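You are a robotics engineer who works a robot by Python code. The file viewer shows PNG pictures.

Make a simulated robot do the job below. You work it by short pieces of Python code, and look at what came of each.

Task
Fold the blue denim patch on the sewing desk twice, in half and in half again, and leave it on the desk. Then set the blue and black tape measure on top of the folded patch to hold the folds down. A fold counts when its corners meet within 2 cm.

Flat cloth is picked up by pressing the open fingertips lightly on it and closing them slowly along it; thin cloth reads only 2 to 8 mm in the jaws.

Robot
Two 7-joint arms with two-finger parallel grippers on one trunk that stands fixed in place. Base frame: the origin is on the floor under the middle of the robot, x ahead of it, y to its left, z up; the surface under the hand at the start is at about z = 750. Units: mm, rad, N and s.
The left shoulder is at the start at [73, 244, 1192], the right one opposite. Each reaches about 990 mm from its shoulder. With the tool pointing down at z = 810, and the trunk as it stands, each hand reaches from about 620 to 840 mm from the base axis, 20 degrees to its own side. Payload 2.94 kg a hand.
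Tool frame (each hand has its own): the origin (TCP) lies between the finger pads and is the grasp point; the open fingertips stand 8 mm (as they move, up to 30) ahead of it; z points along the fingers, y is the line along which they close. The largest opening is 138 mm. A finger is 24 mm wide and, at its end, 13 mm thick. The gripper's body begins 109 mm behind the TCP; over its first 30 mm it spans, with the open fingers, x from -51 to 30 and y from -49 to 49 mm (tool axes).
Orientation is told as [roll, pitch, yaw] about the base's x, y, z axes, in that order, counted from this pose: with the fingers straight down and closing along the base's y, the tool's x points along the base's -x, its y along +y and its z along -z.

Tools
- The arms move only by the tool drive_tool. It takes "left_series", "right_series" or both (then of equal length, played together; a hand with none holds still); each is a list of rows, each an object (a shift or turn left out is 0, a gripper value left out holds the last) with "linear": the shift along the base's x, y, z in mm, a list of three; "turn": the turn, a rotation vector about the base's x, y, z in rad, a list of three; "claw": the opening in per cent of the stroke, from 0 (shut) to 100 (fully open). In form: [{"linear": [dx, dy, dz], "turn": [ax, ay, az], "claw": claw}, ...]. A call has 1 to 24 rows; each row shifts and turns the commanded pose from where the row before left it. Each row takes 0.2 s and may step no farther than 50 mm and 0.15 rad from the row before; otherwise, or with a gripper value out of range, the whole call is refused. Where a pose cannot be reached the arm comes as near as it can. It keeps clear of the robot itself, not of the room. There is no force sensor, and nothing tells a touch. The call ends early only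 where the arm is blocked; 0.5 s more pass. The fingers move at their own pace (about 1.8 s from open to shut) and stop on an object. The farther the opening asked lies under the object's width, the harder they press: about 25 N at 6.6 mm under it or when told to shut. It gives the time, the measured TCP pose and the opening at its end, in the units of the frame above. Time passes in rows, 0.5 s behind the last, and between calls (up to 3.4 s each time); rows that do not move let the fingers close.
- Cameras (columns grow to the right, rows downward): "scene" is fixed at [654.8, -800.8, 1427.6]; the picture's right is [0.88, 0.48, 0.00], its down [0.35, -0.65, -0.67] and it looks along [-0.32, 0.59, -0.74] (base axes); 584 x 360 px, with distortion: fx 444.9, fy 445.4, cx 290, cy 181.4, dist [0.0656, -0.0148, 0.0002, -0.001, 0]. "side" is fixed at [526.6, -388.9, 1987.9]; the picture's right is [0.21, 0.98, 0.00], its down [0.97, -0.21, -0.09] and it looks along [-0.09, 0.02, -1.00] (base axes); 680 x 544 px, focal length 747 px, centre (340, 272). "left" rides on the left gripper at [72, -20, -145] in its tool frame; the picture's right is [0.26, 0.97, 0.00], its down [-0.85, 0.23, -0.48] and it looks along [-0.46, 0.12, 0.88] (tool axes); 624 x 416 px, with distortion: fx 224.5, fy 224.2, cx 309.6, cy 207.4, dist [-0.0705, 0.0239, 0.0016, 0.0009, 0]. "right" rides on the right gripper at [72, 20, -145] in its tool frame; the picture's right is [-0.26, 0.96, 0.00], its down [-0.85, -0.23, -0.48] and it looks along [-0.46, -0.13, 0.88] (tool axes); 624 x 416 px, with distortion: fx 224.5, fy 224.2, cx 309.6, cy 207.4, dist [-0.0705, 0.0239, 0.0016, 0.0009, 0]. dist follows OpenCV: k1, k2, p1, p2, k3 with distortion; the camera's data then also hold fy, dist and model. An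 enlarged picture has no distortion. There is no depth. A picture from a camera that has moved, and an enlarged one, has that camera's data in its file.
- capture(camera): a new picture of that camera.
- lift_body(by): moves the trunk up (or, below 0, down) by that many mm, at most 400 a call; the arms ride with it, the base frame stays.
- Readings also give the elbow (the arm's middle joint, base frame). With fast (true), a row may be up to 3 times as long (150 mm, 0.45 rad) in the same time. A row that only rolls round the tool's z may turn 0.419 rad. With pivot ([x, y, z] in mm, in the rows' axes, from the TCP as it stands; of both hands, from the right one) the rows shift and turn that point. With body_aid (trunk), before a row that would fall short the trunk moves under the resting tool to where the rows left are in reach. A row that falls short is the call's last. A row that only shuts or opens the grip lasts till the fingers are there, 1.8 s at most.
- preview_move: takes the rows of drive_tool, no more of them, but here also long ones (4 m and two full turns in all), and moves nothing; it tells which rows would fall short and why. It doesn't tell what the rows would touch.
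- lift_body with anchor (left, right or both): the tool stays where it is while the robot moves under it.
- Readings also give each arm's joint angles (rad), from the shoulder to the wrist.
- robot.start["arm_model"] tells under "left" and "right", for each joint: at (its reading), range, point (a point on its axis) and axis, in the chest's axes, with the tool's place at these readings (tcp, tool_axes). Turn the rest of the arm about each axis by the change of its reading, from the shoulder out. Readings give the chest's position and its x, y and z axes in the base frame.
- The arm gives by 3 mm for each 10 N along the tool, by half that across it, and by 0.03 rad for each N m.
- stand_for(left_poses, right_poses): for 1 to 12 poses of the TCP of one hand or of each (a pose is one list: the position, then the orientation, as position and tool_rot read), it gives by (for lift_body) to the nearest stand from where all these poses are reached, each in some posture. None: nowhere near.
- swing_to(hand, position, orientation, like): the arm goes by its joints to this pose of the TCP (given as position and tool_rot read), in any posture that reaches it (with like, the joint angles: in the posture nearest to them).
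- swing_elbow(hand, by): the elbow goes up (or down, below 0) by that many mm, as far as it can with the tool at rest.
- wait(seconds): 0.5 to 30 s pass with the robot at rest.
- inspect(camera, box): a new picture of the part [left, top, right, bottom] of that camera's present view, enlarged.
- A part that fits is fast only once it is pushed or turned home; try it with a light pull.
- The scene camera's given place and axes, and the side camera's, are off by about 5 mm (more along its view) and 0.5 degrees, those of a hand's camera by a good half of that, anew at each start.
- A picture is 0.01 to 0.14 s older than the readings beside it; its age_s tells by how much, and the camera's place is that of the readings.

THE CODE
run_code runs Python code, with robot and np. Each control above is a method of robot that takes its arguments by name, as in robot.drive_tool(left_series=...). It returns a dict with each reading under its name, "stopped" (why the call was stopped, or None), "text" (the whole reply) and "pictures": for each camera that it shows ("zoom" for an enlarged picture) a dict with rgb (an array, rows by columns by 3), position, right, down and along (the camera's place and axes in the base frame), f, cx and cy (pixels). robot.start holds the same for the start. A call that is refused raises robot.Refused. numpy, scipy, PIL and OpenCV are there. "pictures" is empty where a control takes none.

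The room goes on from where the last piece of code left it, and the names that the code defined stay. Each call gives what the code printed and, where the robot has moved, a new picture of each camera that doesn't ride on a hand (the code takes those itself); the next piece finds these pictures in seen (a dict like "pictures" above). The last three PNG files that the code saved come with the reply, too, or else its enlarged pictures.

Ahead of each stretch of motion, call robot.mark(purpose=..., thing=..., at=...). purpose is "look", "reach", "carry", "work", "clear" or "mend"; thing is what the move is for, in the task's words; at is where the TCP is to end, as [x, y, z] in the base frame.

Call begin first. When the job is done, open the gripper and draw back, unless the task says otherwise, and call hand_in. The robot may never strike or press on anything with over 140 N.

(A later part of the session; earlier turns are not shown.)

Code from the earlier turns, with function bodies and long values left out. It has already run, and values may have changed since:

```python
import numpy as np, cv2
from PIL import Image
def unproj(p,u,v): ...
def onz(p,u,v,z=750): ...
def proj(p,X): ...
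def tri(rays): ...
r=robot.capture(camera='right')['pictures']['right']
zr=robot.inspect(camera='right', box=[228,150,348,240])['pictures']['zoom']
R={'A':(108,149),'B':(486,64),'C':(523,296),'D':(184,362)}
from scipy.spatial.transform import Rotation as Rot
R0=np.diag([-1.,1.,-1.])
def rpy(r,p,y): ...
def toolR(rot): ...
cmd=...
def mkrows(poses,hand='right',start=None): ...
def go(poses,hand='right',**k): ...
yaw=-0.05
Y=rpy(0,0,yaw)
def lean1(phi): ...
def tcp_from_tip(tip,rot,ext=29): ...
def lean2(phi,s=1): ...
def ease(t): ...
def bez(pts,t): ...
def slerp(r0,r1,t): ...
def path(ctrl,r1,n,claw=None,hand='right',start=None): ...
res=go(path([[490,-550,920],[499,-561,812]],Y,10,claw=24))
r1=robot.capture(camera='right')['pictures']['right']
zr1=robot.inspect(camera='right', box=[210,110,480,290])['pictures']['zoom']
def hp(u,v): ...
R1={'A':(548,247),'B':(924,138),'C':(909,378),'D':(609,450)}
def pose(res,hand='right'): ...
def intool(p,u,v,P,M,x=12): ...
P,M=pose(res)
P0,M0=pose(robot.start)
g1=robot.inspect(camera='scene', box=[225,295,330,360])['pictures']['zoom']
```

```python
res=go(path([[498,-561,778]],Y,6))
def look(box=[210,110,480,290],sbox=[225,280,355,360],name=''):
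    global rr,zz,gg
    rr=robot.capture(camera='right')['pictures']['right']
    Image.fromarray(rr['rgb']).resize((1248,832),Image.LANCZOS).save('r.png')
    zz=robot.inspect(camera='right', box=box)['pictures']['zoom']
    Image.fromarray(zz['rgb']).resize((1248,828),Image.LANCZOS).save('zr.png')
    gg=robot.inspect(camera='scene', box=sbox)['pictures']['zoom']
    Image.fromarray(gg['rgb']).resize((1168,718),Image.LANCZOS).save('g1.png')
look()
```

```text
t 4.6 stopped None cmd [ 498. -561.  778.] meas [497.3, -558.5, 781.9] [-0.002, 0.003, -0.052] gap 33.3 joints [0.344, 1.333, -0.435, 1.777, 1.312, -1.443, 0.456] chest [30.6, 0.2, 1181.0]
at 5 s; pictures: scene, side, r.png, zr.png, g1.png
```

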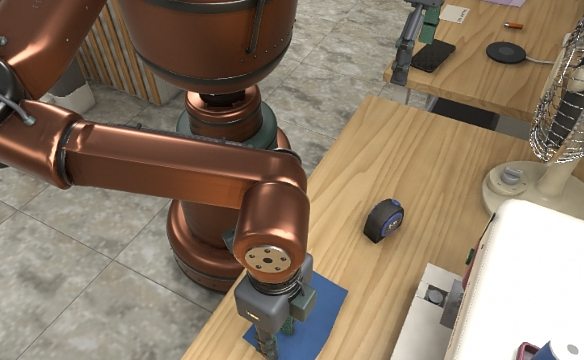

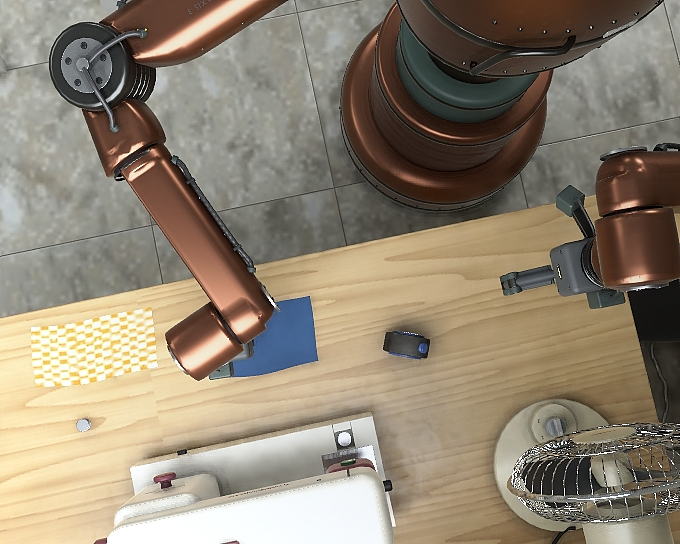

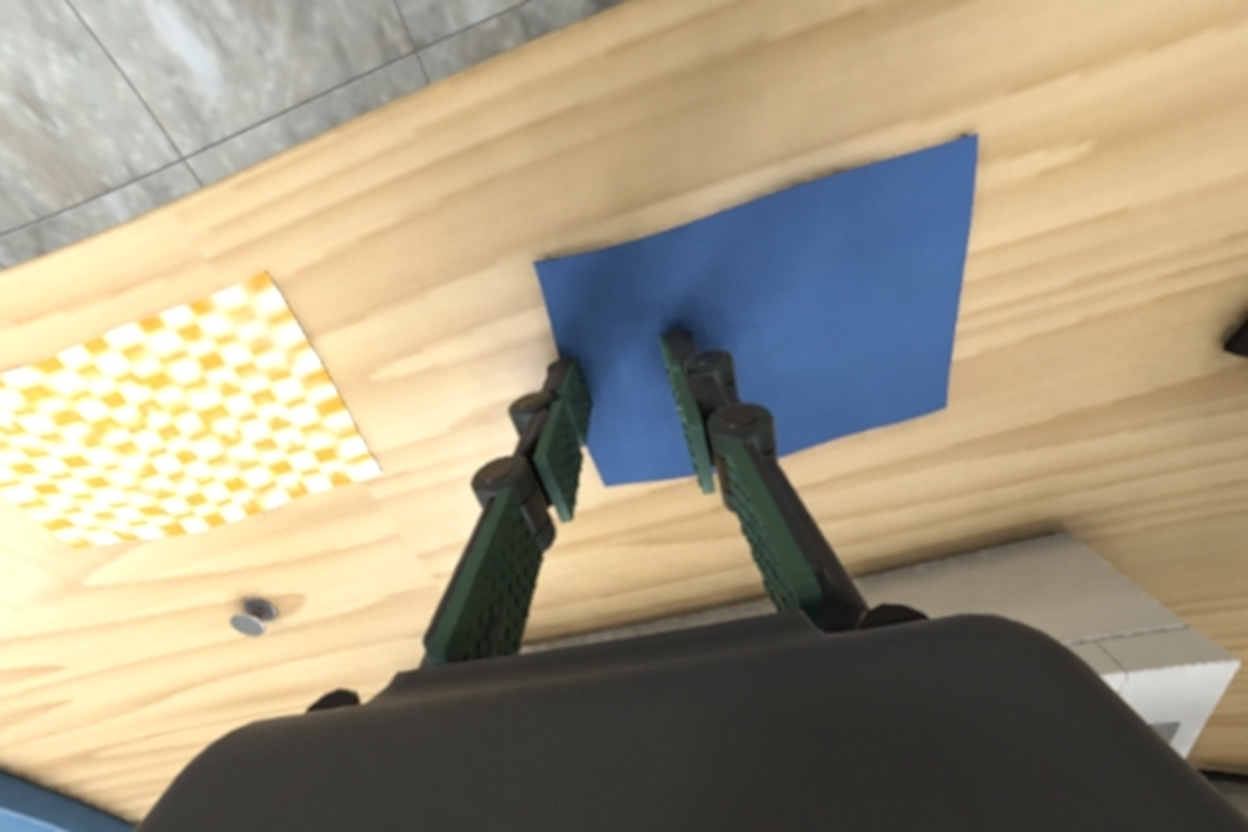

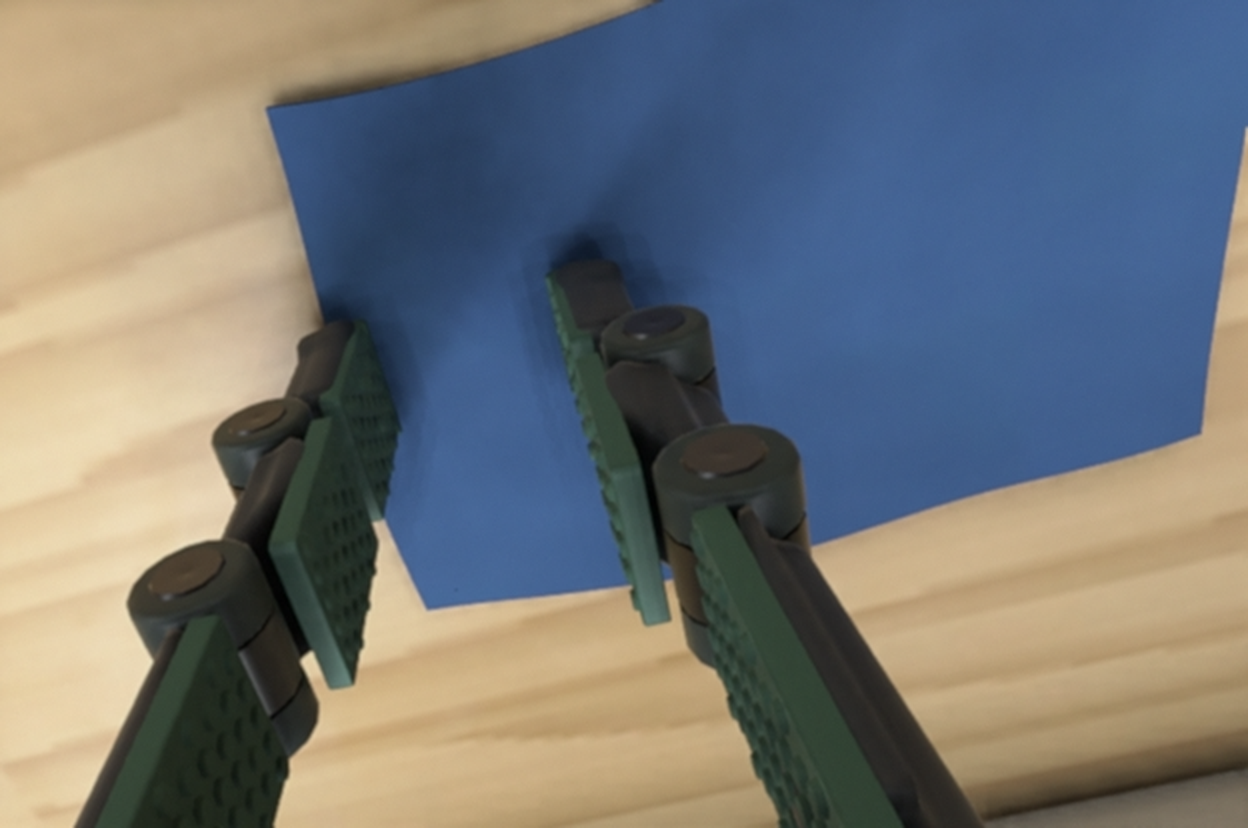

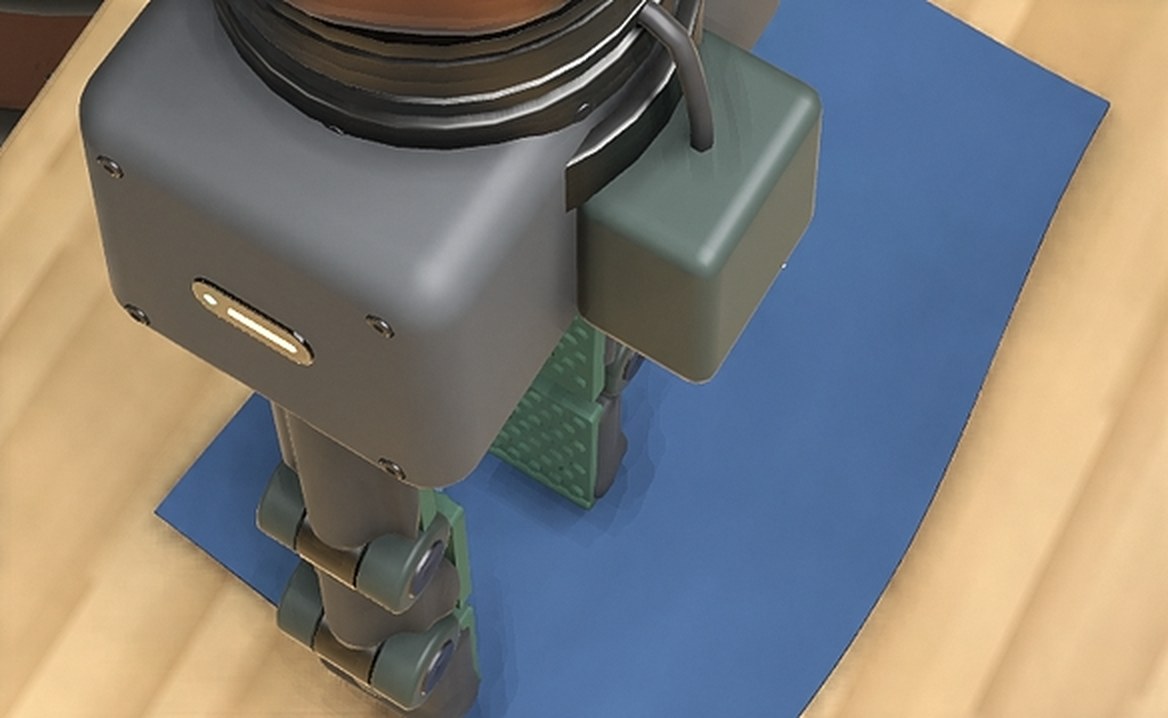

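```python
c=robot.capture(camera='right'); print(c['text']); print(c.keys())
print(rr['position'],c['pictures']['right']['position'])
P,M=pose(res); print(P+M@np.array([72,20,-145]))
R2={'A':(535,262),'B':(977,134),'C':(946,407),'D':(605,486)}
for k in 'ABCD':
    X,e=tri([unproj(zr,*R[k]),unproj(r1,*hp(*R1[k])),unproj(rr,*hp(*R2[k]))]); print(k,X,np.array(e),onz(rr,*hp(*R2[k]),752))
zt=robot.inspect(camera='right', box=[265,150,365,216])['pictures']['zoom']
Image.fromarray(zt['rgb']).resize((1248,828),Image.LANCZOS).save('zt.png')
lz=robot.inspect(camera='left', box=[0,0,120,80])['pictures']['zoom']
Image.fromarray(lz['rgb']).resize((1248,828),Image.LANCZOS).save('lz.png')
```

```text
taken
dict_keys(['stopped', 'text', 'taken', 'pictures'])
[ 426.5 -534.5  926.1] [ 426.5 -534.5  926.1]
[ 426.9 -534.5  927.1]
A [ 443.1 -575.1  751.3] [1.1 0.5 1. ] [ 443.2 -573.9  752. ]
B [ 448.7 -416.6  754.5] [1.5 1.2 0.5] [ 449.3 -414.3  752. ]
C [ 555.5 -425.5  754. ] [0.9 1.4 0.7] [ 556.7 -423.7  752. ]
D [ 548.1 -582.5  755.3] [0.8 1.1 0.5] [ 550.  -582.9  752. ]
at 5 s; pictures: zt.png, lz.png
```

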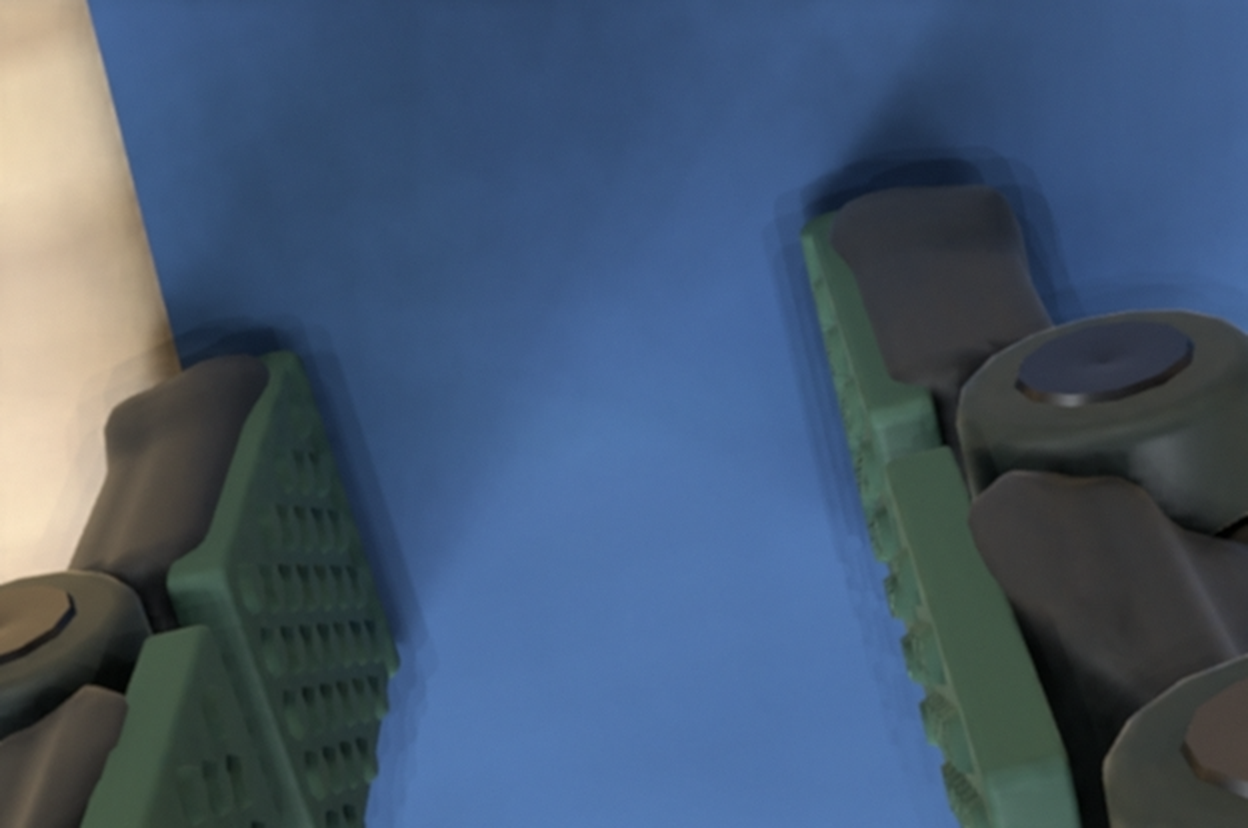

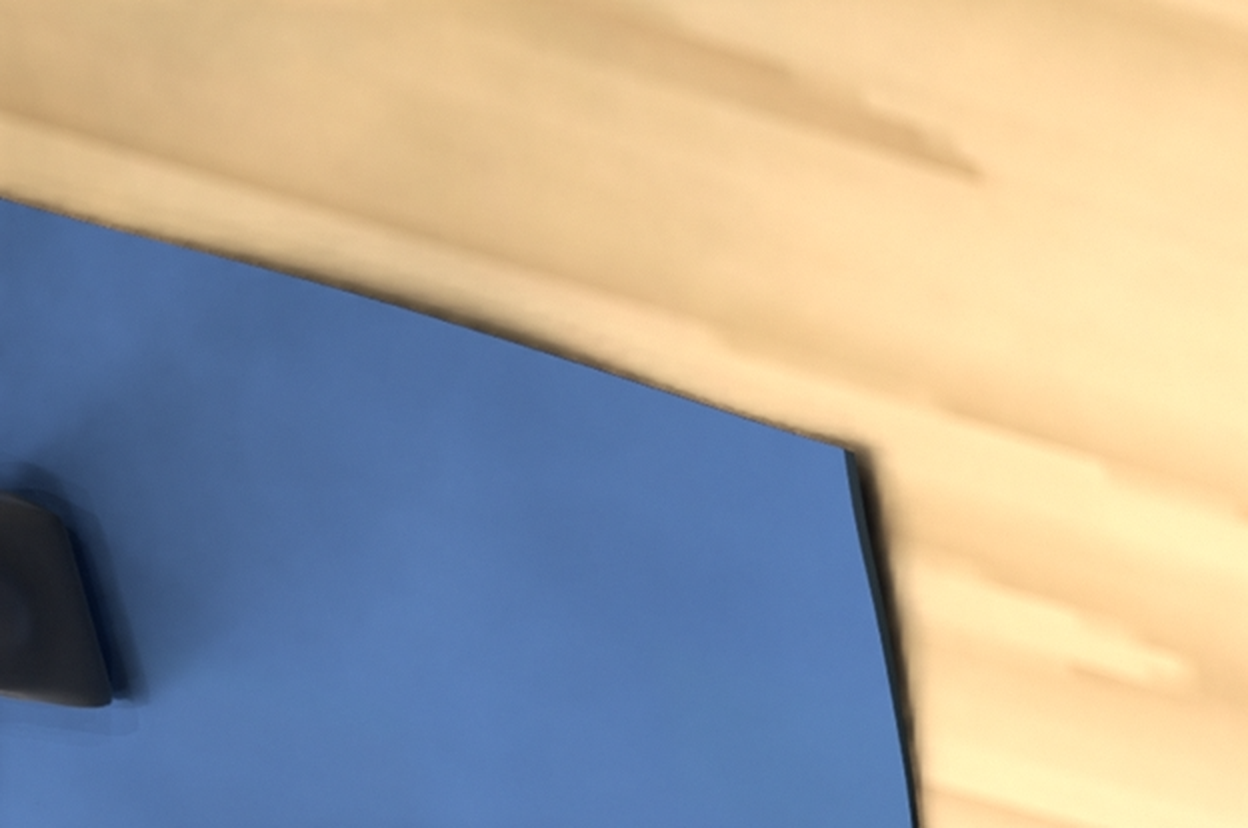

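```python
robot.mark(purpose='work',thing='blue denim patch',at=[498,-561,780])
poses=[([498,-561,778+1.5*(i+1)/10],Y,max(0,24-2.4*(i+1))) for i in range(10)]
poses[-1]=(poses[-1][0],Y,0)
poses.append(poses[-1])
res=go(poses)
look()
```

```text
t 18.4 stopped None cmd [ 498.  -561.   779.5] meas [496.0, -559.0, 780.7] [-0.005, 0.001, -0.054] gap 3.2 joints [0.339, 1.335, -0.435, 1.78, 1.307, -1.44, 0.459] chest [31.0, -0.1, 1181.0]
at 20 s; pictures: scene, side, r.png, zr.png, g1.png
```

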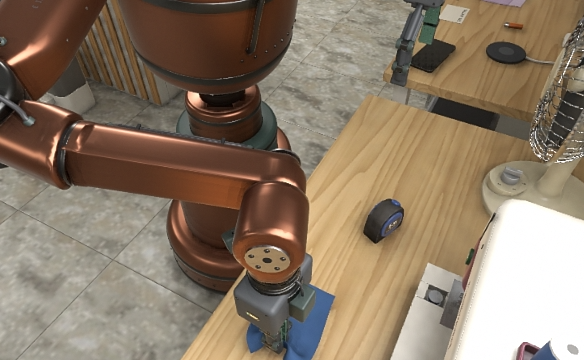

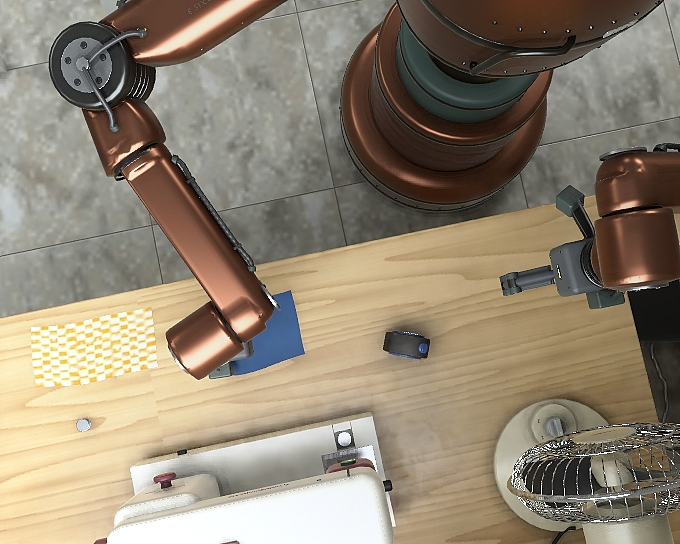

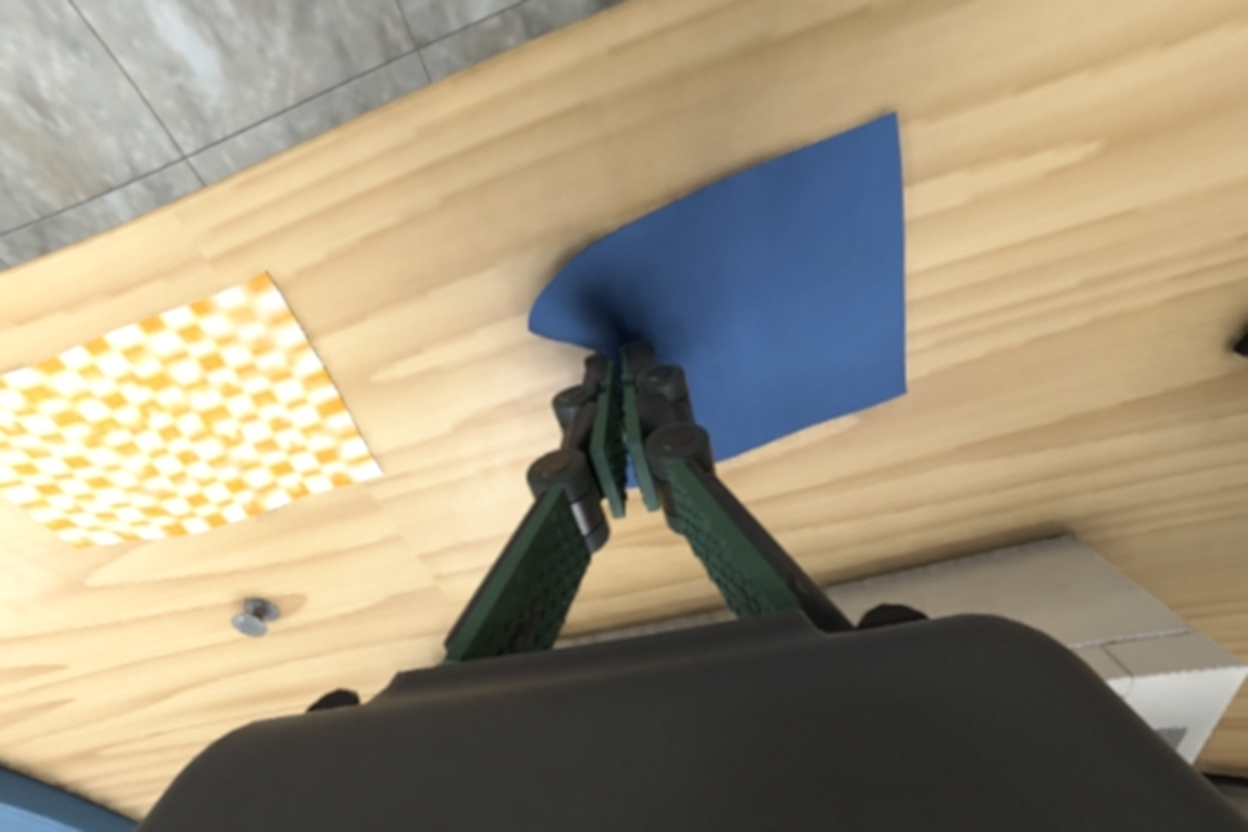

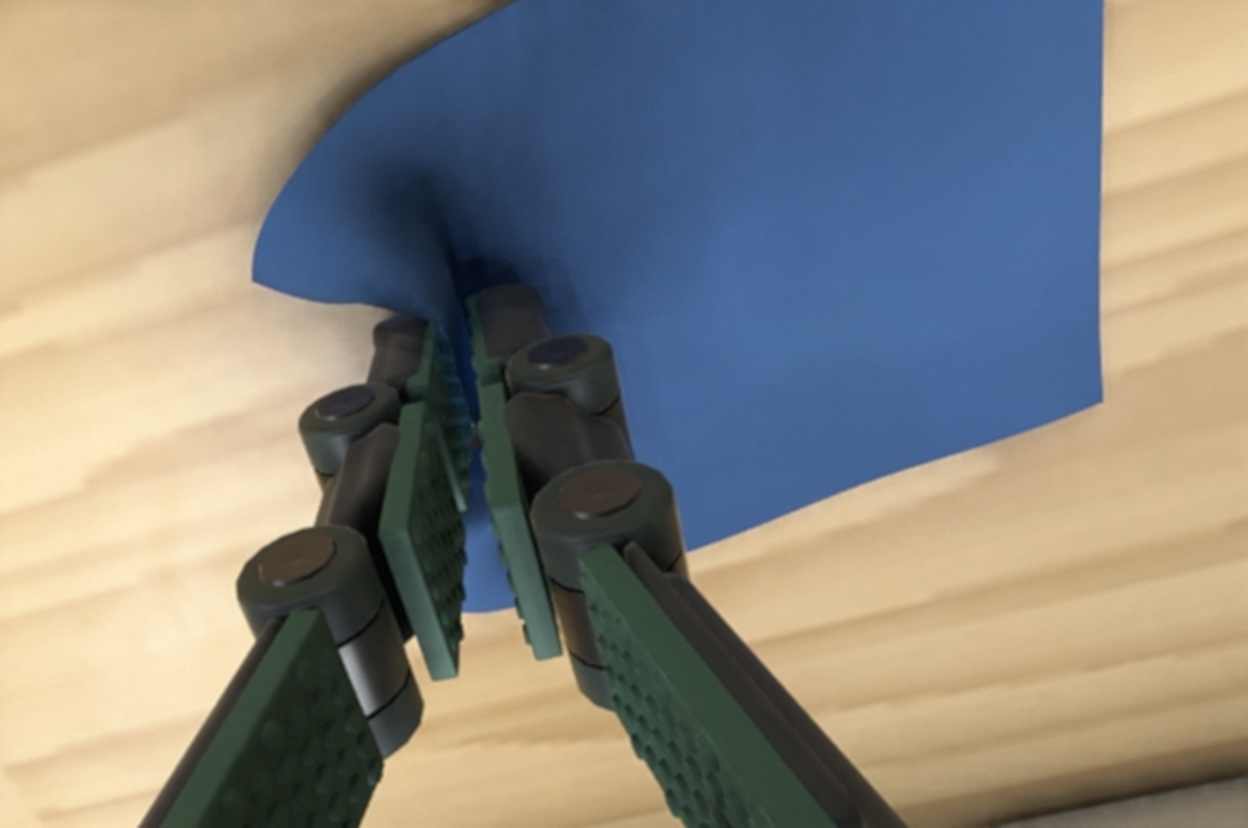

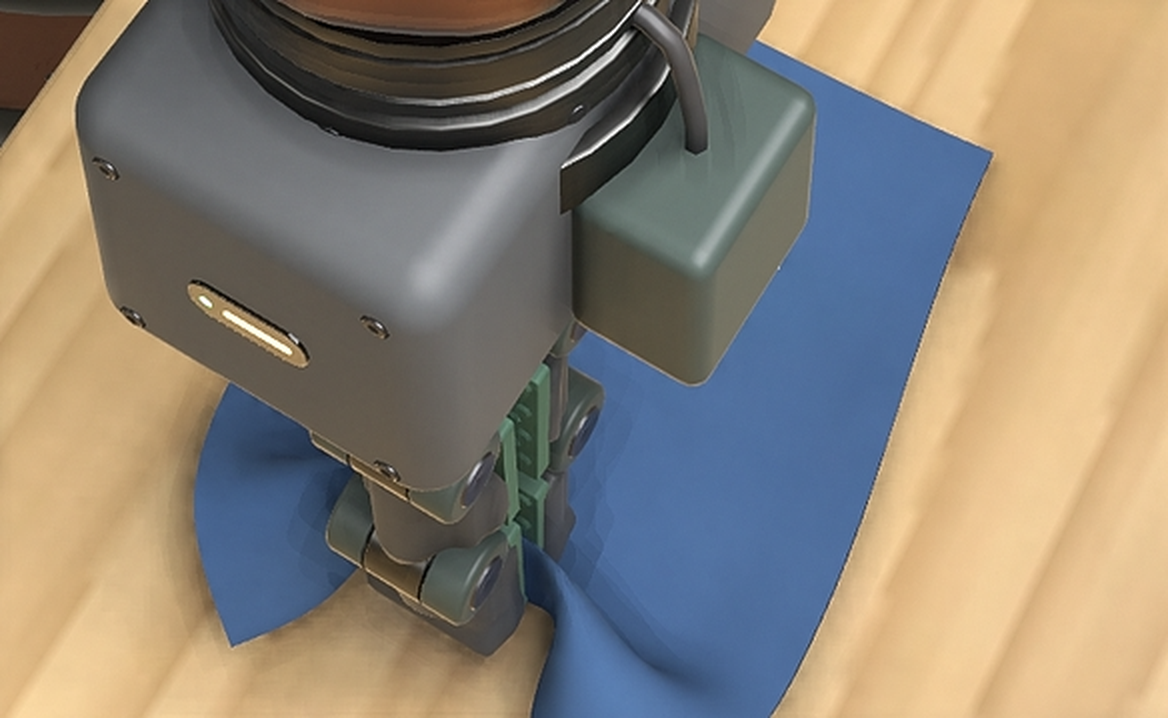

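```python
for k,uv in {'A':(529,329),'B':(895,111),'C':(906,393)}.items(): print(k,onz(rr,*hp(*uv),752))
print('A scene',onz(gg,*hp(232,646),752),'C scene',onz(gg,*hp(993,153),752))
zt=robot.inspect(camera='right', box=[255,130,375,250])['pictures']['zoom']
Image.fromarray(zt['rgb']).resize((1248,828),Image.LANCZOS).save('zt.png')
lz=robot.inspect(camera='left', box=[0,0,100,120])['pictures']['zoom']
Image.fromarray(lz['rgb']).resize((1248,828),Image.LANCZOS).save('lz.png')
sz=robot.inspect(camera='side', box=[195,280,325,384])['pictures']['zoom']
Image.fromarray(sz['rgb']).save('sz.png')
```

```text
A [ 465.9 -587.7  752. ]
B [ 433.4 -443.5  752. ]
C [ 542.1 -443.6  752. ]
A scene [ 475.  -594.2  752. ] C scene [ 550.1 -449.4  752. ]
at 24 s; pictures: zt.png, lz.png, sz.png
```

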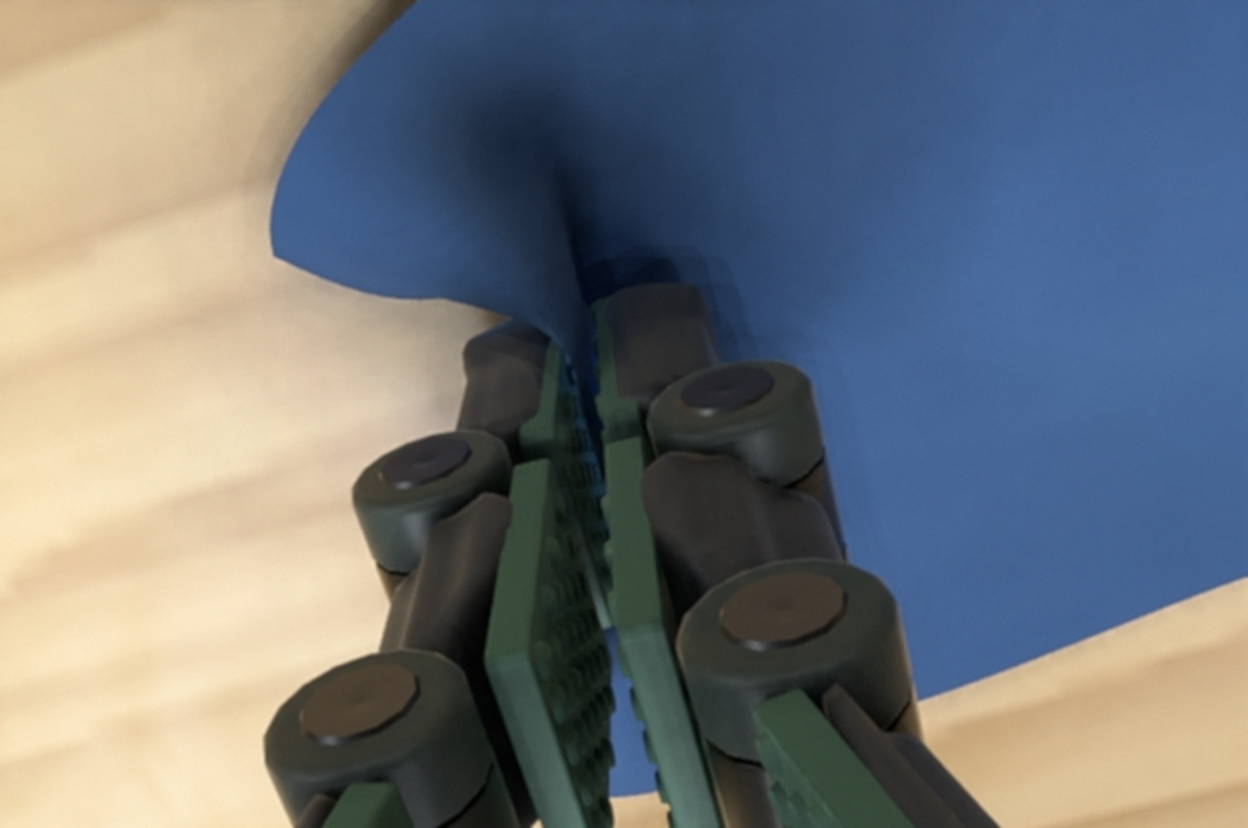

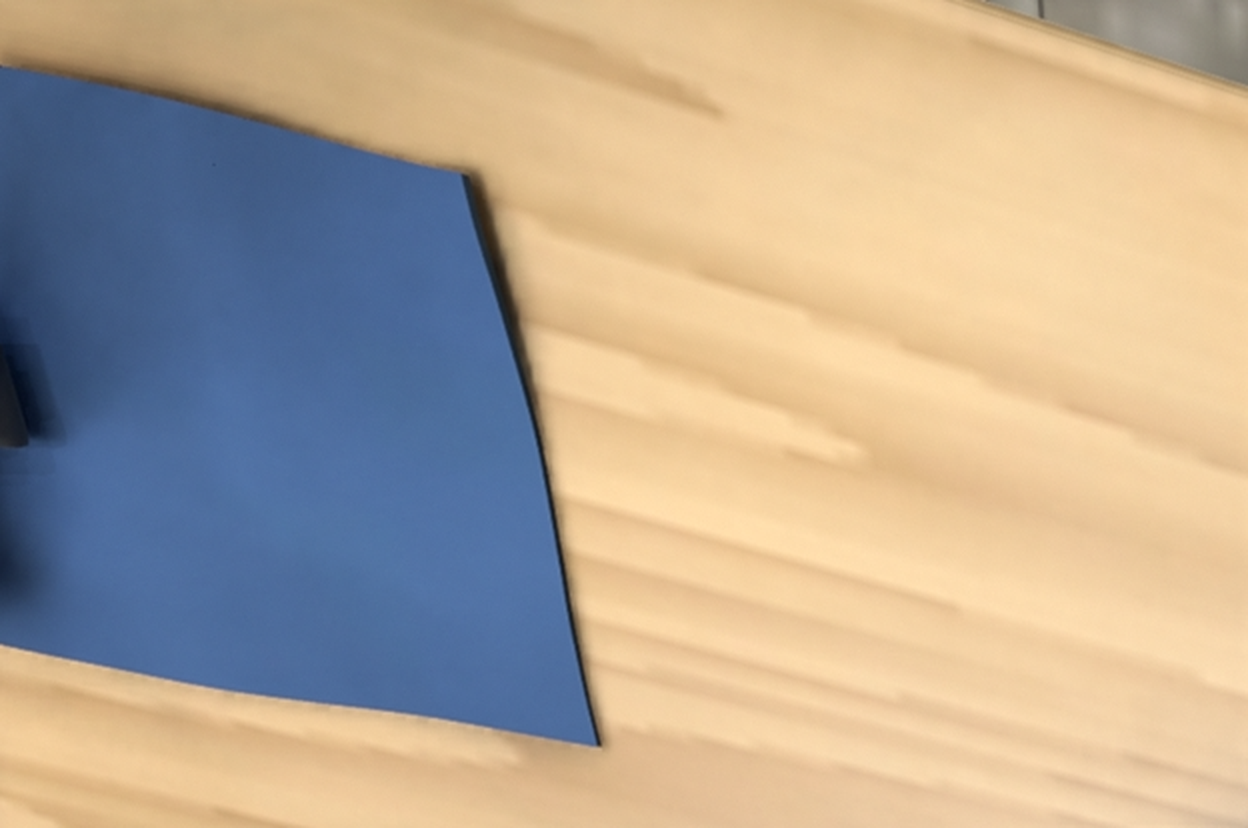

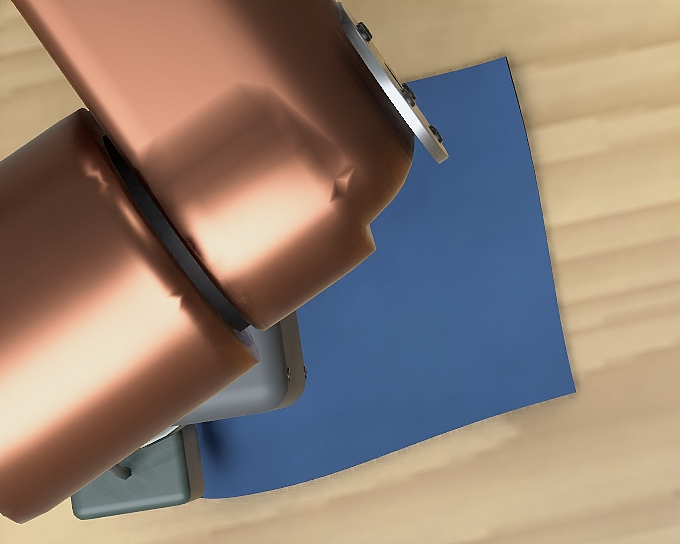

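```python
def rot1(phi,yw): return rpy(0,0,yw)*rpy(-phi,0,0)
def f1(u):
    th=np.pi*u
    tip=np.array([497-4*u,-526.5-34.5*np.cos(th),750.5+36*np.sin(th)+16*u])
    ro=rot1(0.95*min(1,u*1.1),-0.05+0.1*u)
    return (tcp_from_tip(tip,ro,29),ro,None)
full=[f1((i+1)/16) for i in range(16)]
print(robot.preview_move(right_series=mkrows(full))['text'])
robot.mark(purpose='work',thing='blue denim patch',at=[float(x) for x in full[-1][0]])
us=[0.02,0.06,0.12,0.19,0.26,0.33,0.40,0.47,0.54,0.61,0.67,0.71,0.73]
res=go([f1(u) for u in us])
look(box=[190,80,490,280],sbox=[225,262,385,360])
```

```text
every row is in reach
t 31.1 stopped None cmd [ 493.6 -483.7  810.1] meas [492.2, -482.4, 811.2] [-0.762, -0.002, 0.021] gap 3.1 joints [0.777, 1.18, -1.14, 2.072, 0.738, -1.972, 1.03] chest [29.8, -1.4, 1179.2]
at 32 s; pictures: scene, side, r.png, zr.png, g1.png
```

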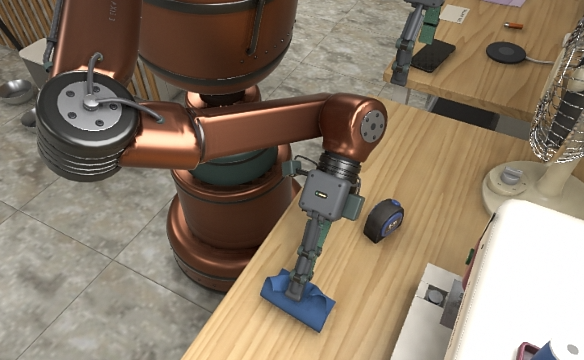

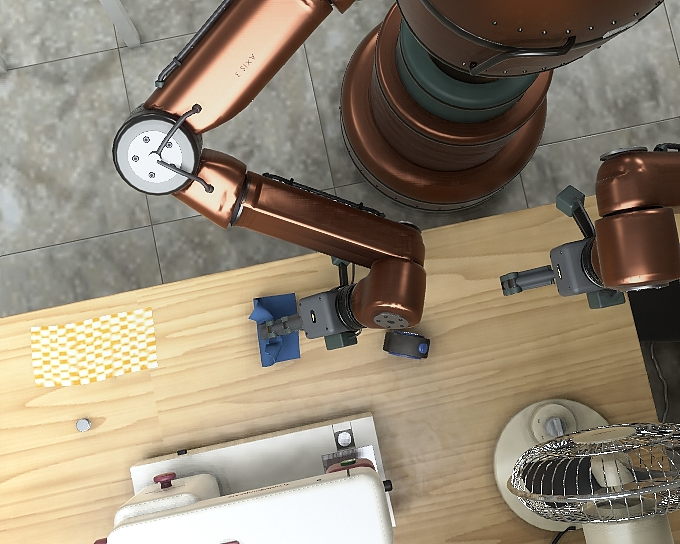

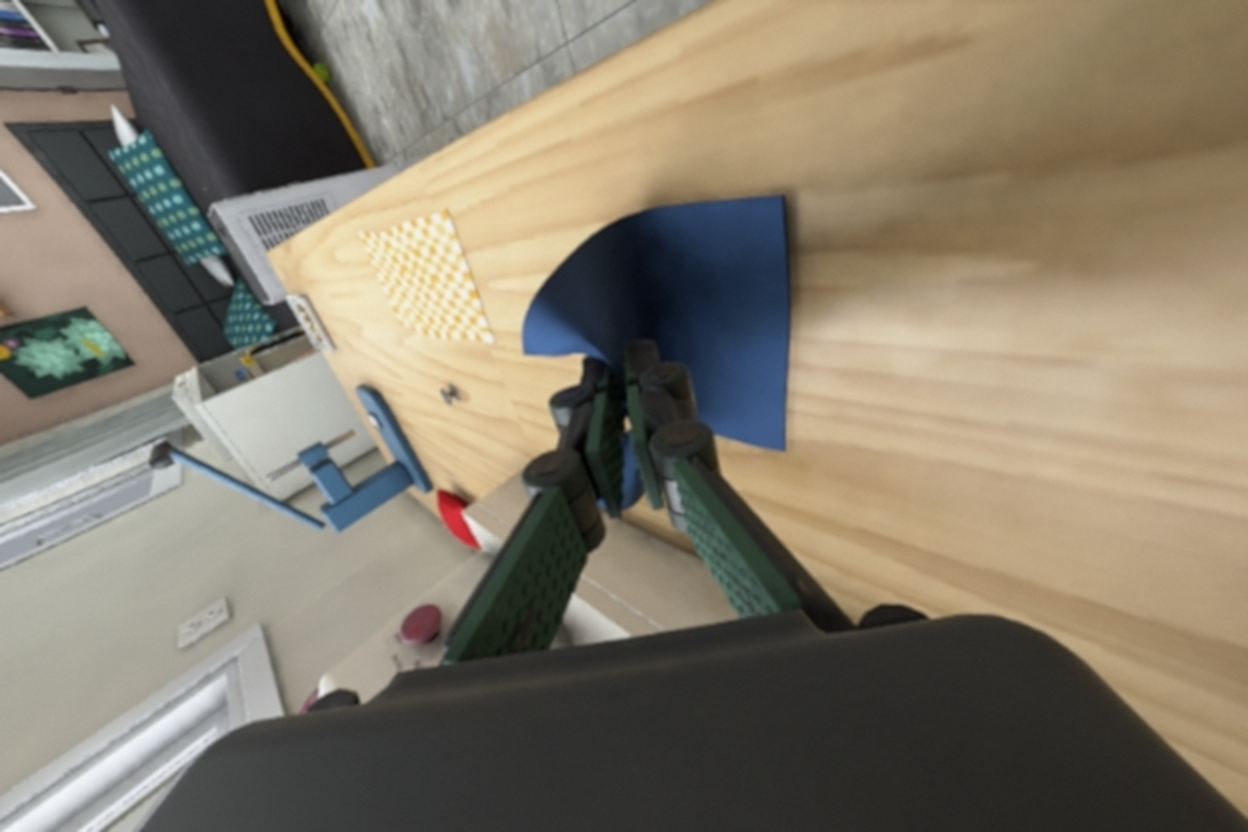

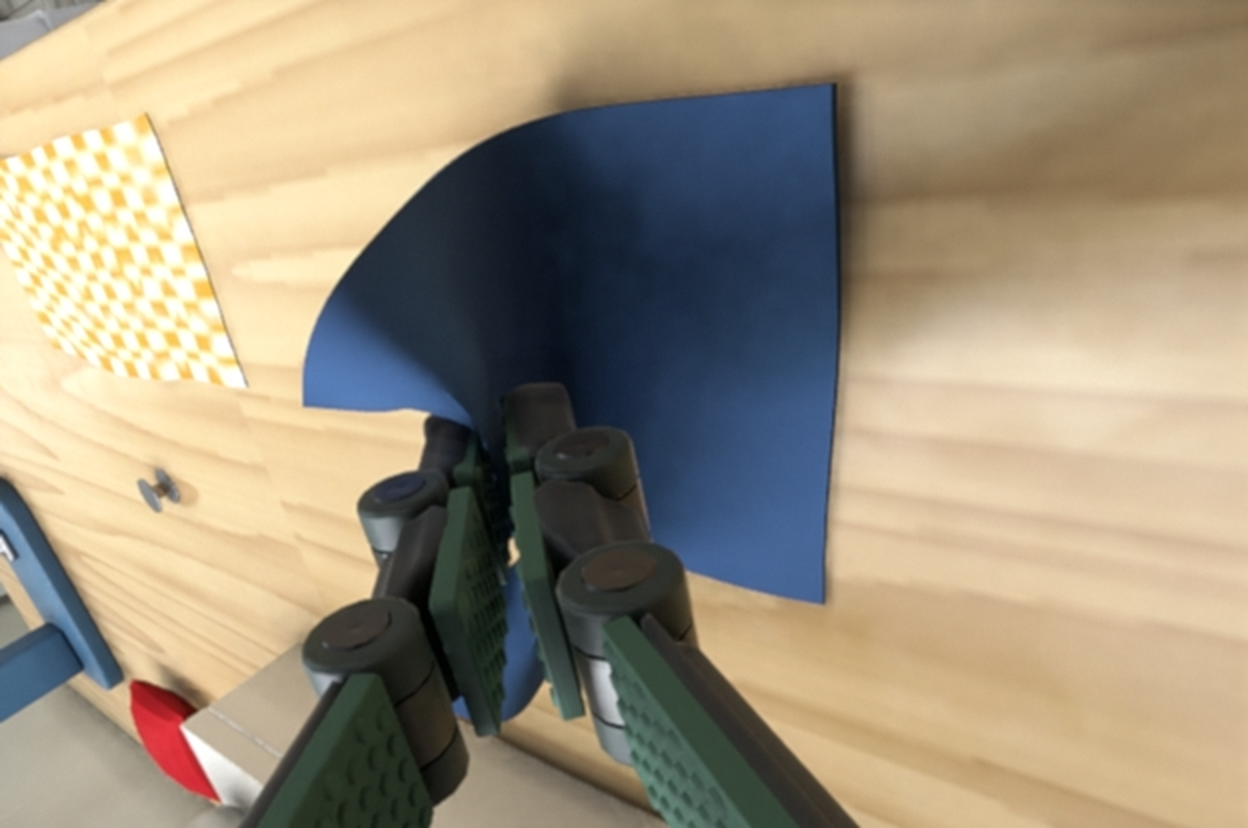

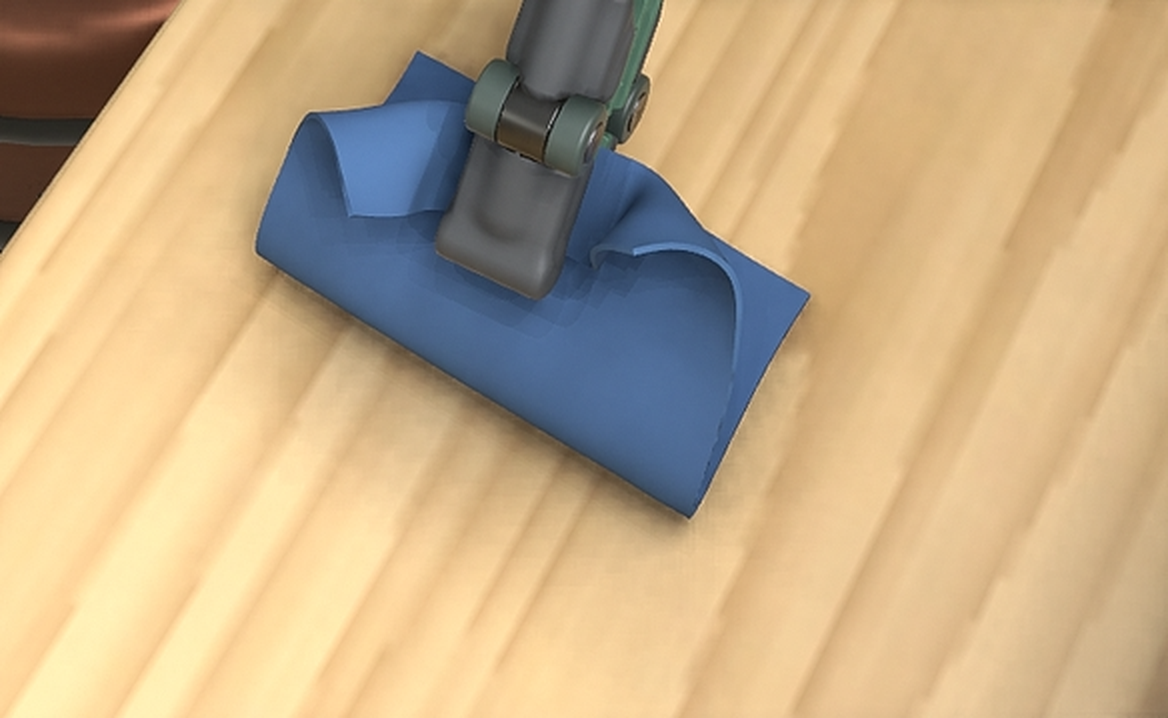

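```python
for k,uv in {'B':(783,195),'C':(785,450)}.items(): print(k,onz(rr,*hp(*uv),752))
print('B scene',onz(gg,*hp(417,51),752),'C scene',onz(gg,*hp(810,294),752))
sz=robot.inspect(camera='side', box=[220,280,340,376])['pictures']['zoom']
Image.fromarray(sz['rgb']).resize((1360,1088),Image.LANCZOS).save('sz.png')
lz=robot.inspect(camera='left', box=[0,0,100,120])['pictures']['zoom']
Image.fromarray(lz['rgb']).resize((1248,828),Image.LANCZOS).save('lz.png')
print('A',tri([unproj(gg,*hp(349,216)),unproj(rr,*hp(524,353))]))
```

```text
B [ 438.6 -442.4  752. ]
C [ 544.1 -450.7  752. ]
B scene [ 445.9 -444.6  752. ] C scene [ 554.4 -457.4  752. ]
A (array([ 472.5, -520.8,  818.3]), [np.float64(0.6770050192452077), np.float64(0.6770050192452076)])
at 37 s; pictures: sz.png, lz.png
```

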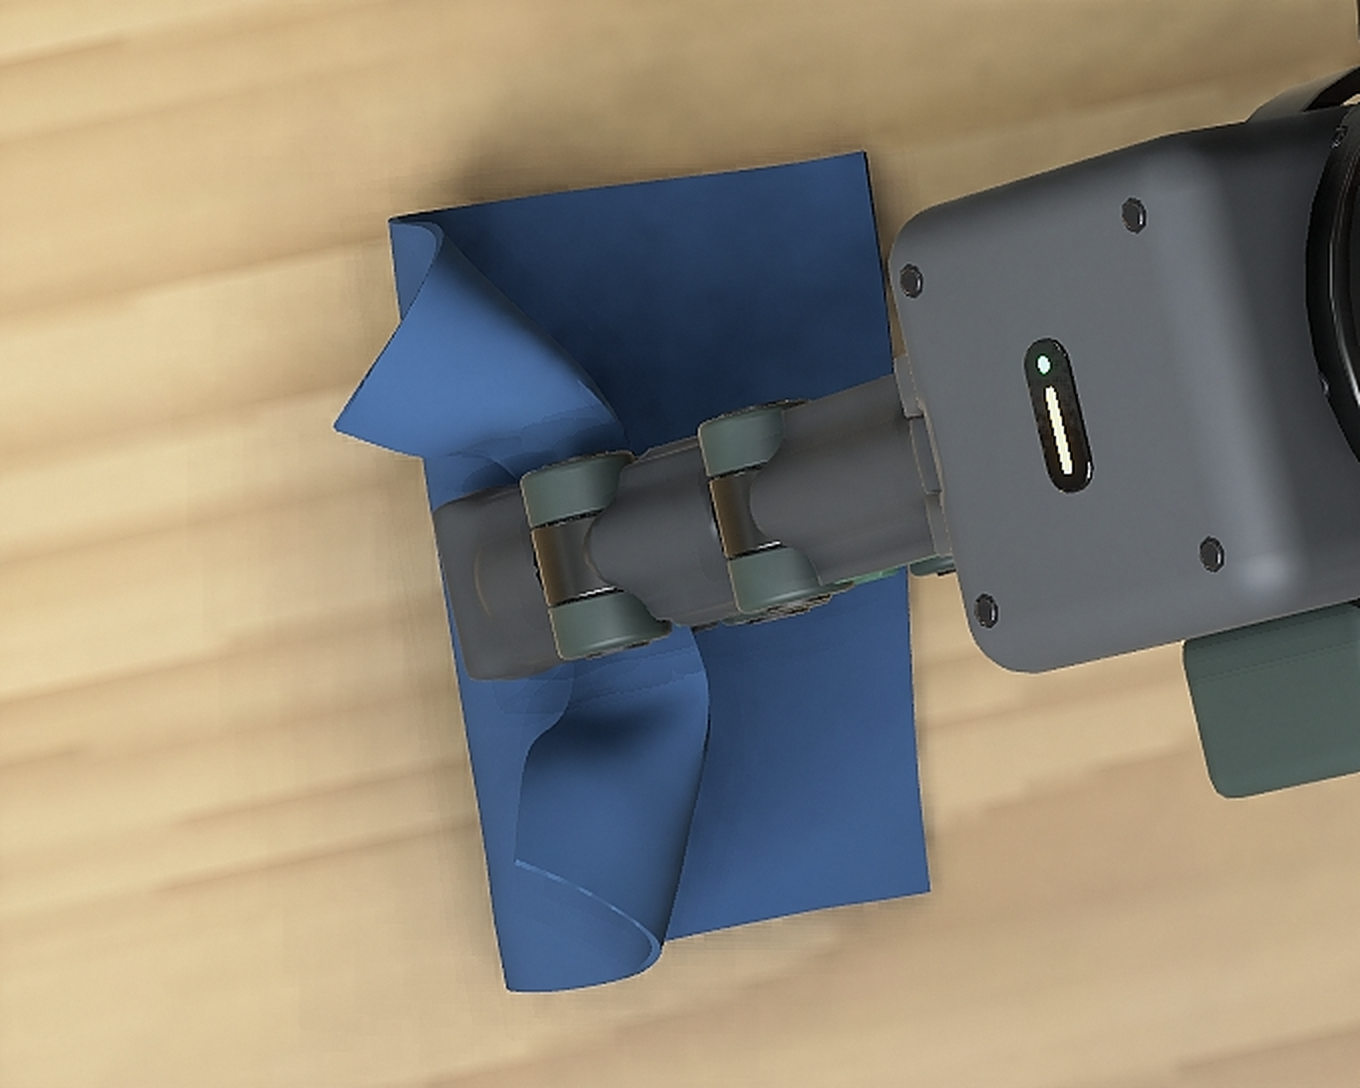

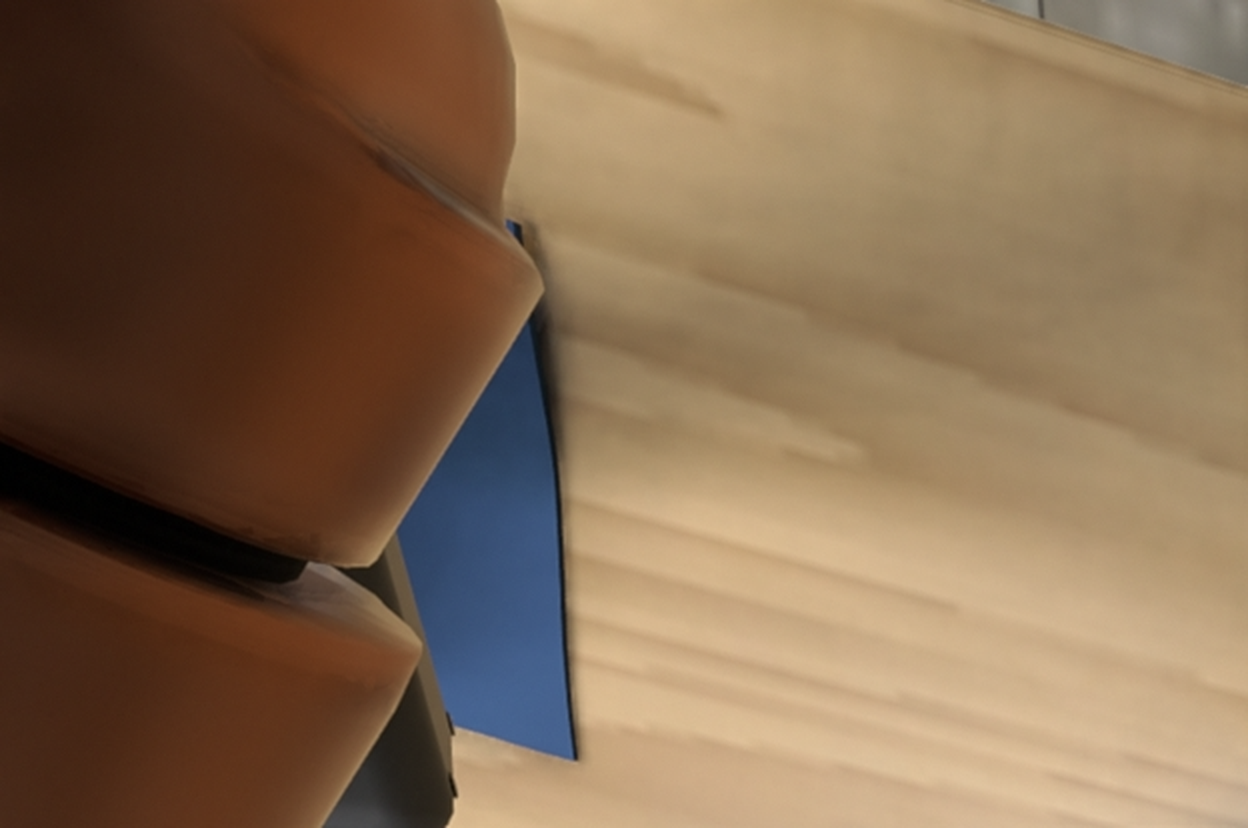

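```python
for k,uv,z in [('B',(863,152),752),('C',(930,891),752),('foldA',(389,219),772),('foldD',(508,989),765),('A',(334,428),818),('D',(515,861),830),('tip',(436,512),800),('tip2',(470,678),800)]:
    print(k,onz(sz,*hp(*uv),z))
print('A',tri([unproj(gg,*hp(349,216)),unproj(sz,*hp(334,428))]))
print('D',tri([unproj(gg,*hp(633,253)),unproj(sz,*hp(515,861))]))
print('B',tri([unproj(gg,*hp(417,51)),unproj(sz,*hp(863,152))]))
print('C',tri([unproj(gg,*hp(810,294)),unproj(sz,*hp(930,891))]))
print('tip',tri([unproj(gg,*hp(437,250)),unproj(sz,*hp(436,512))]),tri([unproj(gg,*hp(540,297)),unproj(sz,*hp(470,678))]))
P,M=pose(res); print(P+M@[12,-14,27],P+M@[-12,-14,27],P+M@[0,0,29])
# side edge curve near A: hand camera outline, on plane x=const
for uv in [(835,83),(700,97),(600,107),(520,126),(460,157),(400,208),(350,265),(315,325),(303,405)]:
    o,d=unproj(zz,*hp(*uv)); print(uv,[o+d*(x-o[0])/d[0] for x in (436,440,445)])
```

```text
B [ 438.9 -444.7  752. ]
C [ 546.  -456.9  752. ]
foldA [ 435.7 -512.3  772. ]
foldD [ 547.  -518.2  765. ]
A [ 465.8 -520.8  818. ]
D [ 529.2 -506.9  830. ]
tip [ 479.4 -511.2  800. ]
tip2 [ 503.  -511.1  800. ]
A (array([ 468.7, -519.9,  814.2]), [np.float64(3.3777233865386243), np.float64(3.3777233865387286)])
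D (array([ 530.1, -506.5,  830.7]), [np.float64(1.0337657835297736), np.float64(1.0337657835297438)])
B (array([ 441.6, -443.6,  748. ]), [np.float64(3.2045071323277687), np.float64(3.2045071323276844)])
C (array([ 549.9, -456. ,  747.1]), [np.float64(3.9387795096951277), np.float64(3.9387795096951304)])
tip (array([ 483.1, -509.9,  796.5]), [np.float64(4.192978857937206), np.float64(4.192978857937222)]) (array([ 507.3, -509.7,  797.7]), [np.float64(4.593366079354517), np.float64(4.5933660793545386)])
[ 480.8 -511.4  801.3] [ 504.8 -510.9  801.4] [ 492.7 -502.4  790.2]
(835, 83) [array([ 436. , -431.9,  771.2]), array([ 440. , -446.5,  740.9]), array([ 445. , -464.7,  703.1])]
(700, 97) [array([ 436. , -461. ,  759.7]), array([ 440. , -482.4,  726.7]), array([ 445. , -509.1,  685.6])]
(600, 107) [array([ 436. , -492.6,  746.8]), array([ 440. , -521.3,  710.9]), array([ 445. , -557.1,  665.9])]
(520, 126) [array([ 436. , -509.7,  752.8]), array([ 440. , -542.2,  718.2]), array([ 445., -583.,  675.])]
(460, 157) [array([ 436. , -499.4,  781.2]), array([ 440. , -529.6,  753.2]), array([ 445. , -567.4,  718.3])]
(400, 208) [array([ 436. , -473.7,  818.7]), array([ 440. , -498. ,  799.4]), array([ 445. , -528.4,  775.3])]
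(350, 265) [array([ 436. , -452.6,  844.6]), array([ 440. , -471.9,  831.3]), array([ 445. , -496.2,  814.6])]
(315, 325) [array([ 436. , -436.1,  861.4]), array([ 440. , -451.6,  852. ]), array([ 445. , -471.1,  840.2])]
(303, 405) [array([ 436. , -419.2,  874.6]), array([ 440. , -430.8,  868.2]), array([ 445. , -445.4,  860.2])]
at 37 s; pictures: none, as the robot has not moved
```

```python
def tippath(tips,r1,n,claw=None,ext=29):
    p0,r0=cmd['right']; t0=p0+toolR(r0)[:,2]*ext
    out=[]
    for i in range(n):
        e=ease((i+1)/n); ro=slerp(r0,r1,e)
        out.append((tcp_from_tip(bez([t0]+list(tips),e),ro,ext),ro,claw))
    return out
ps=tippath([[492,-500,782],[490.5,-501,768]],rot1(0.95,-0.07),6)
print(robot.preview_move(right_series=mkrows(ps))['text'])
robot.mark(purpose='work',thing='blue denim patch',at=[float(x) for x in ps[-1][0]])
res=go(ps)
def look2(box=[190,80,490,280],sbox=[225,262,385,360],dbox=[220,280,340,376]):
    global rr,zz,gg,sz
    rr=robot.capture(camera='right')['pictures']['right']
    zz=robot.inspect(camera='right', box=box)['pictures']['zoom']
    Image.fromarray(zz['rgb']).resize((1248,828),Image.LANCZOS).save('zr.png')
    gg=robot.inspect(camera='scene', box=sbox)['pictures']['zoom']
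    Image.fromarray(gg['rgb']).resize((1168,718),Image.LANCZOS).save('g1.png')
    sz=robot.inspect(camera='side', box=dbox)['pictures']['zoom']
    Image.fromarray(sz['rgb']).resize((1360,1088),Image.LANCZOS).save('sz.png')
look2()
```

```text
every row is in reach
t 42.0 stopped None cmd [ 492.1 -477.5  784.9] meas [491.1, -474.2, 785.9] [-0.952, -0.002, -0.071] gap 2.3 joints [1.007, 1.077, -1.513, 1.943, 0.831, -2.011, 1.274] chest [29.9, -1.1, 1179.6]
at 43 s; pictures: scene, side, zr.png, g1.png, sz.png
```

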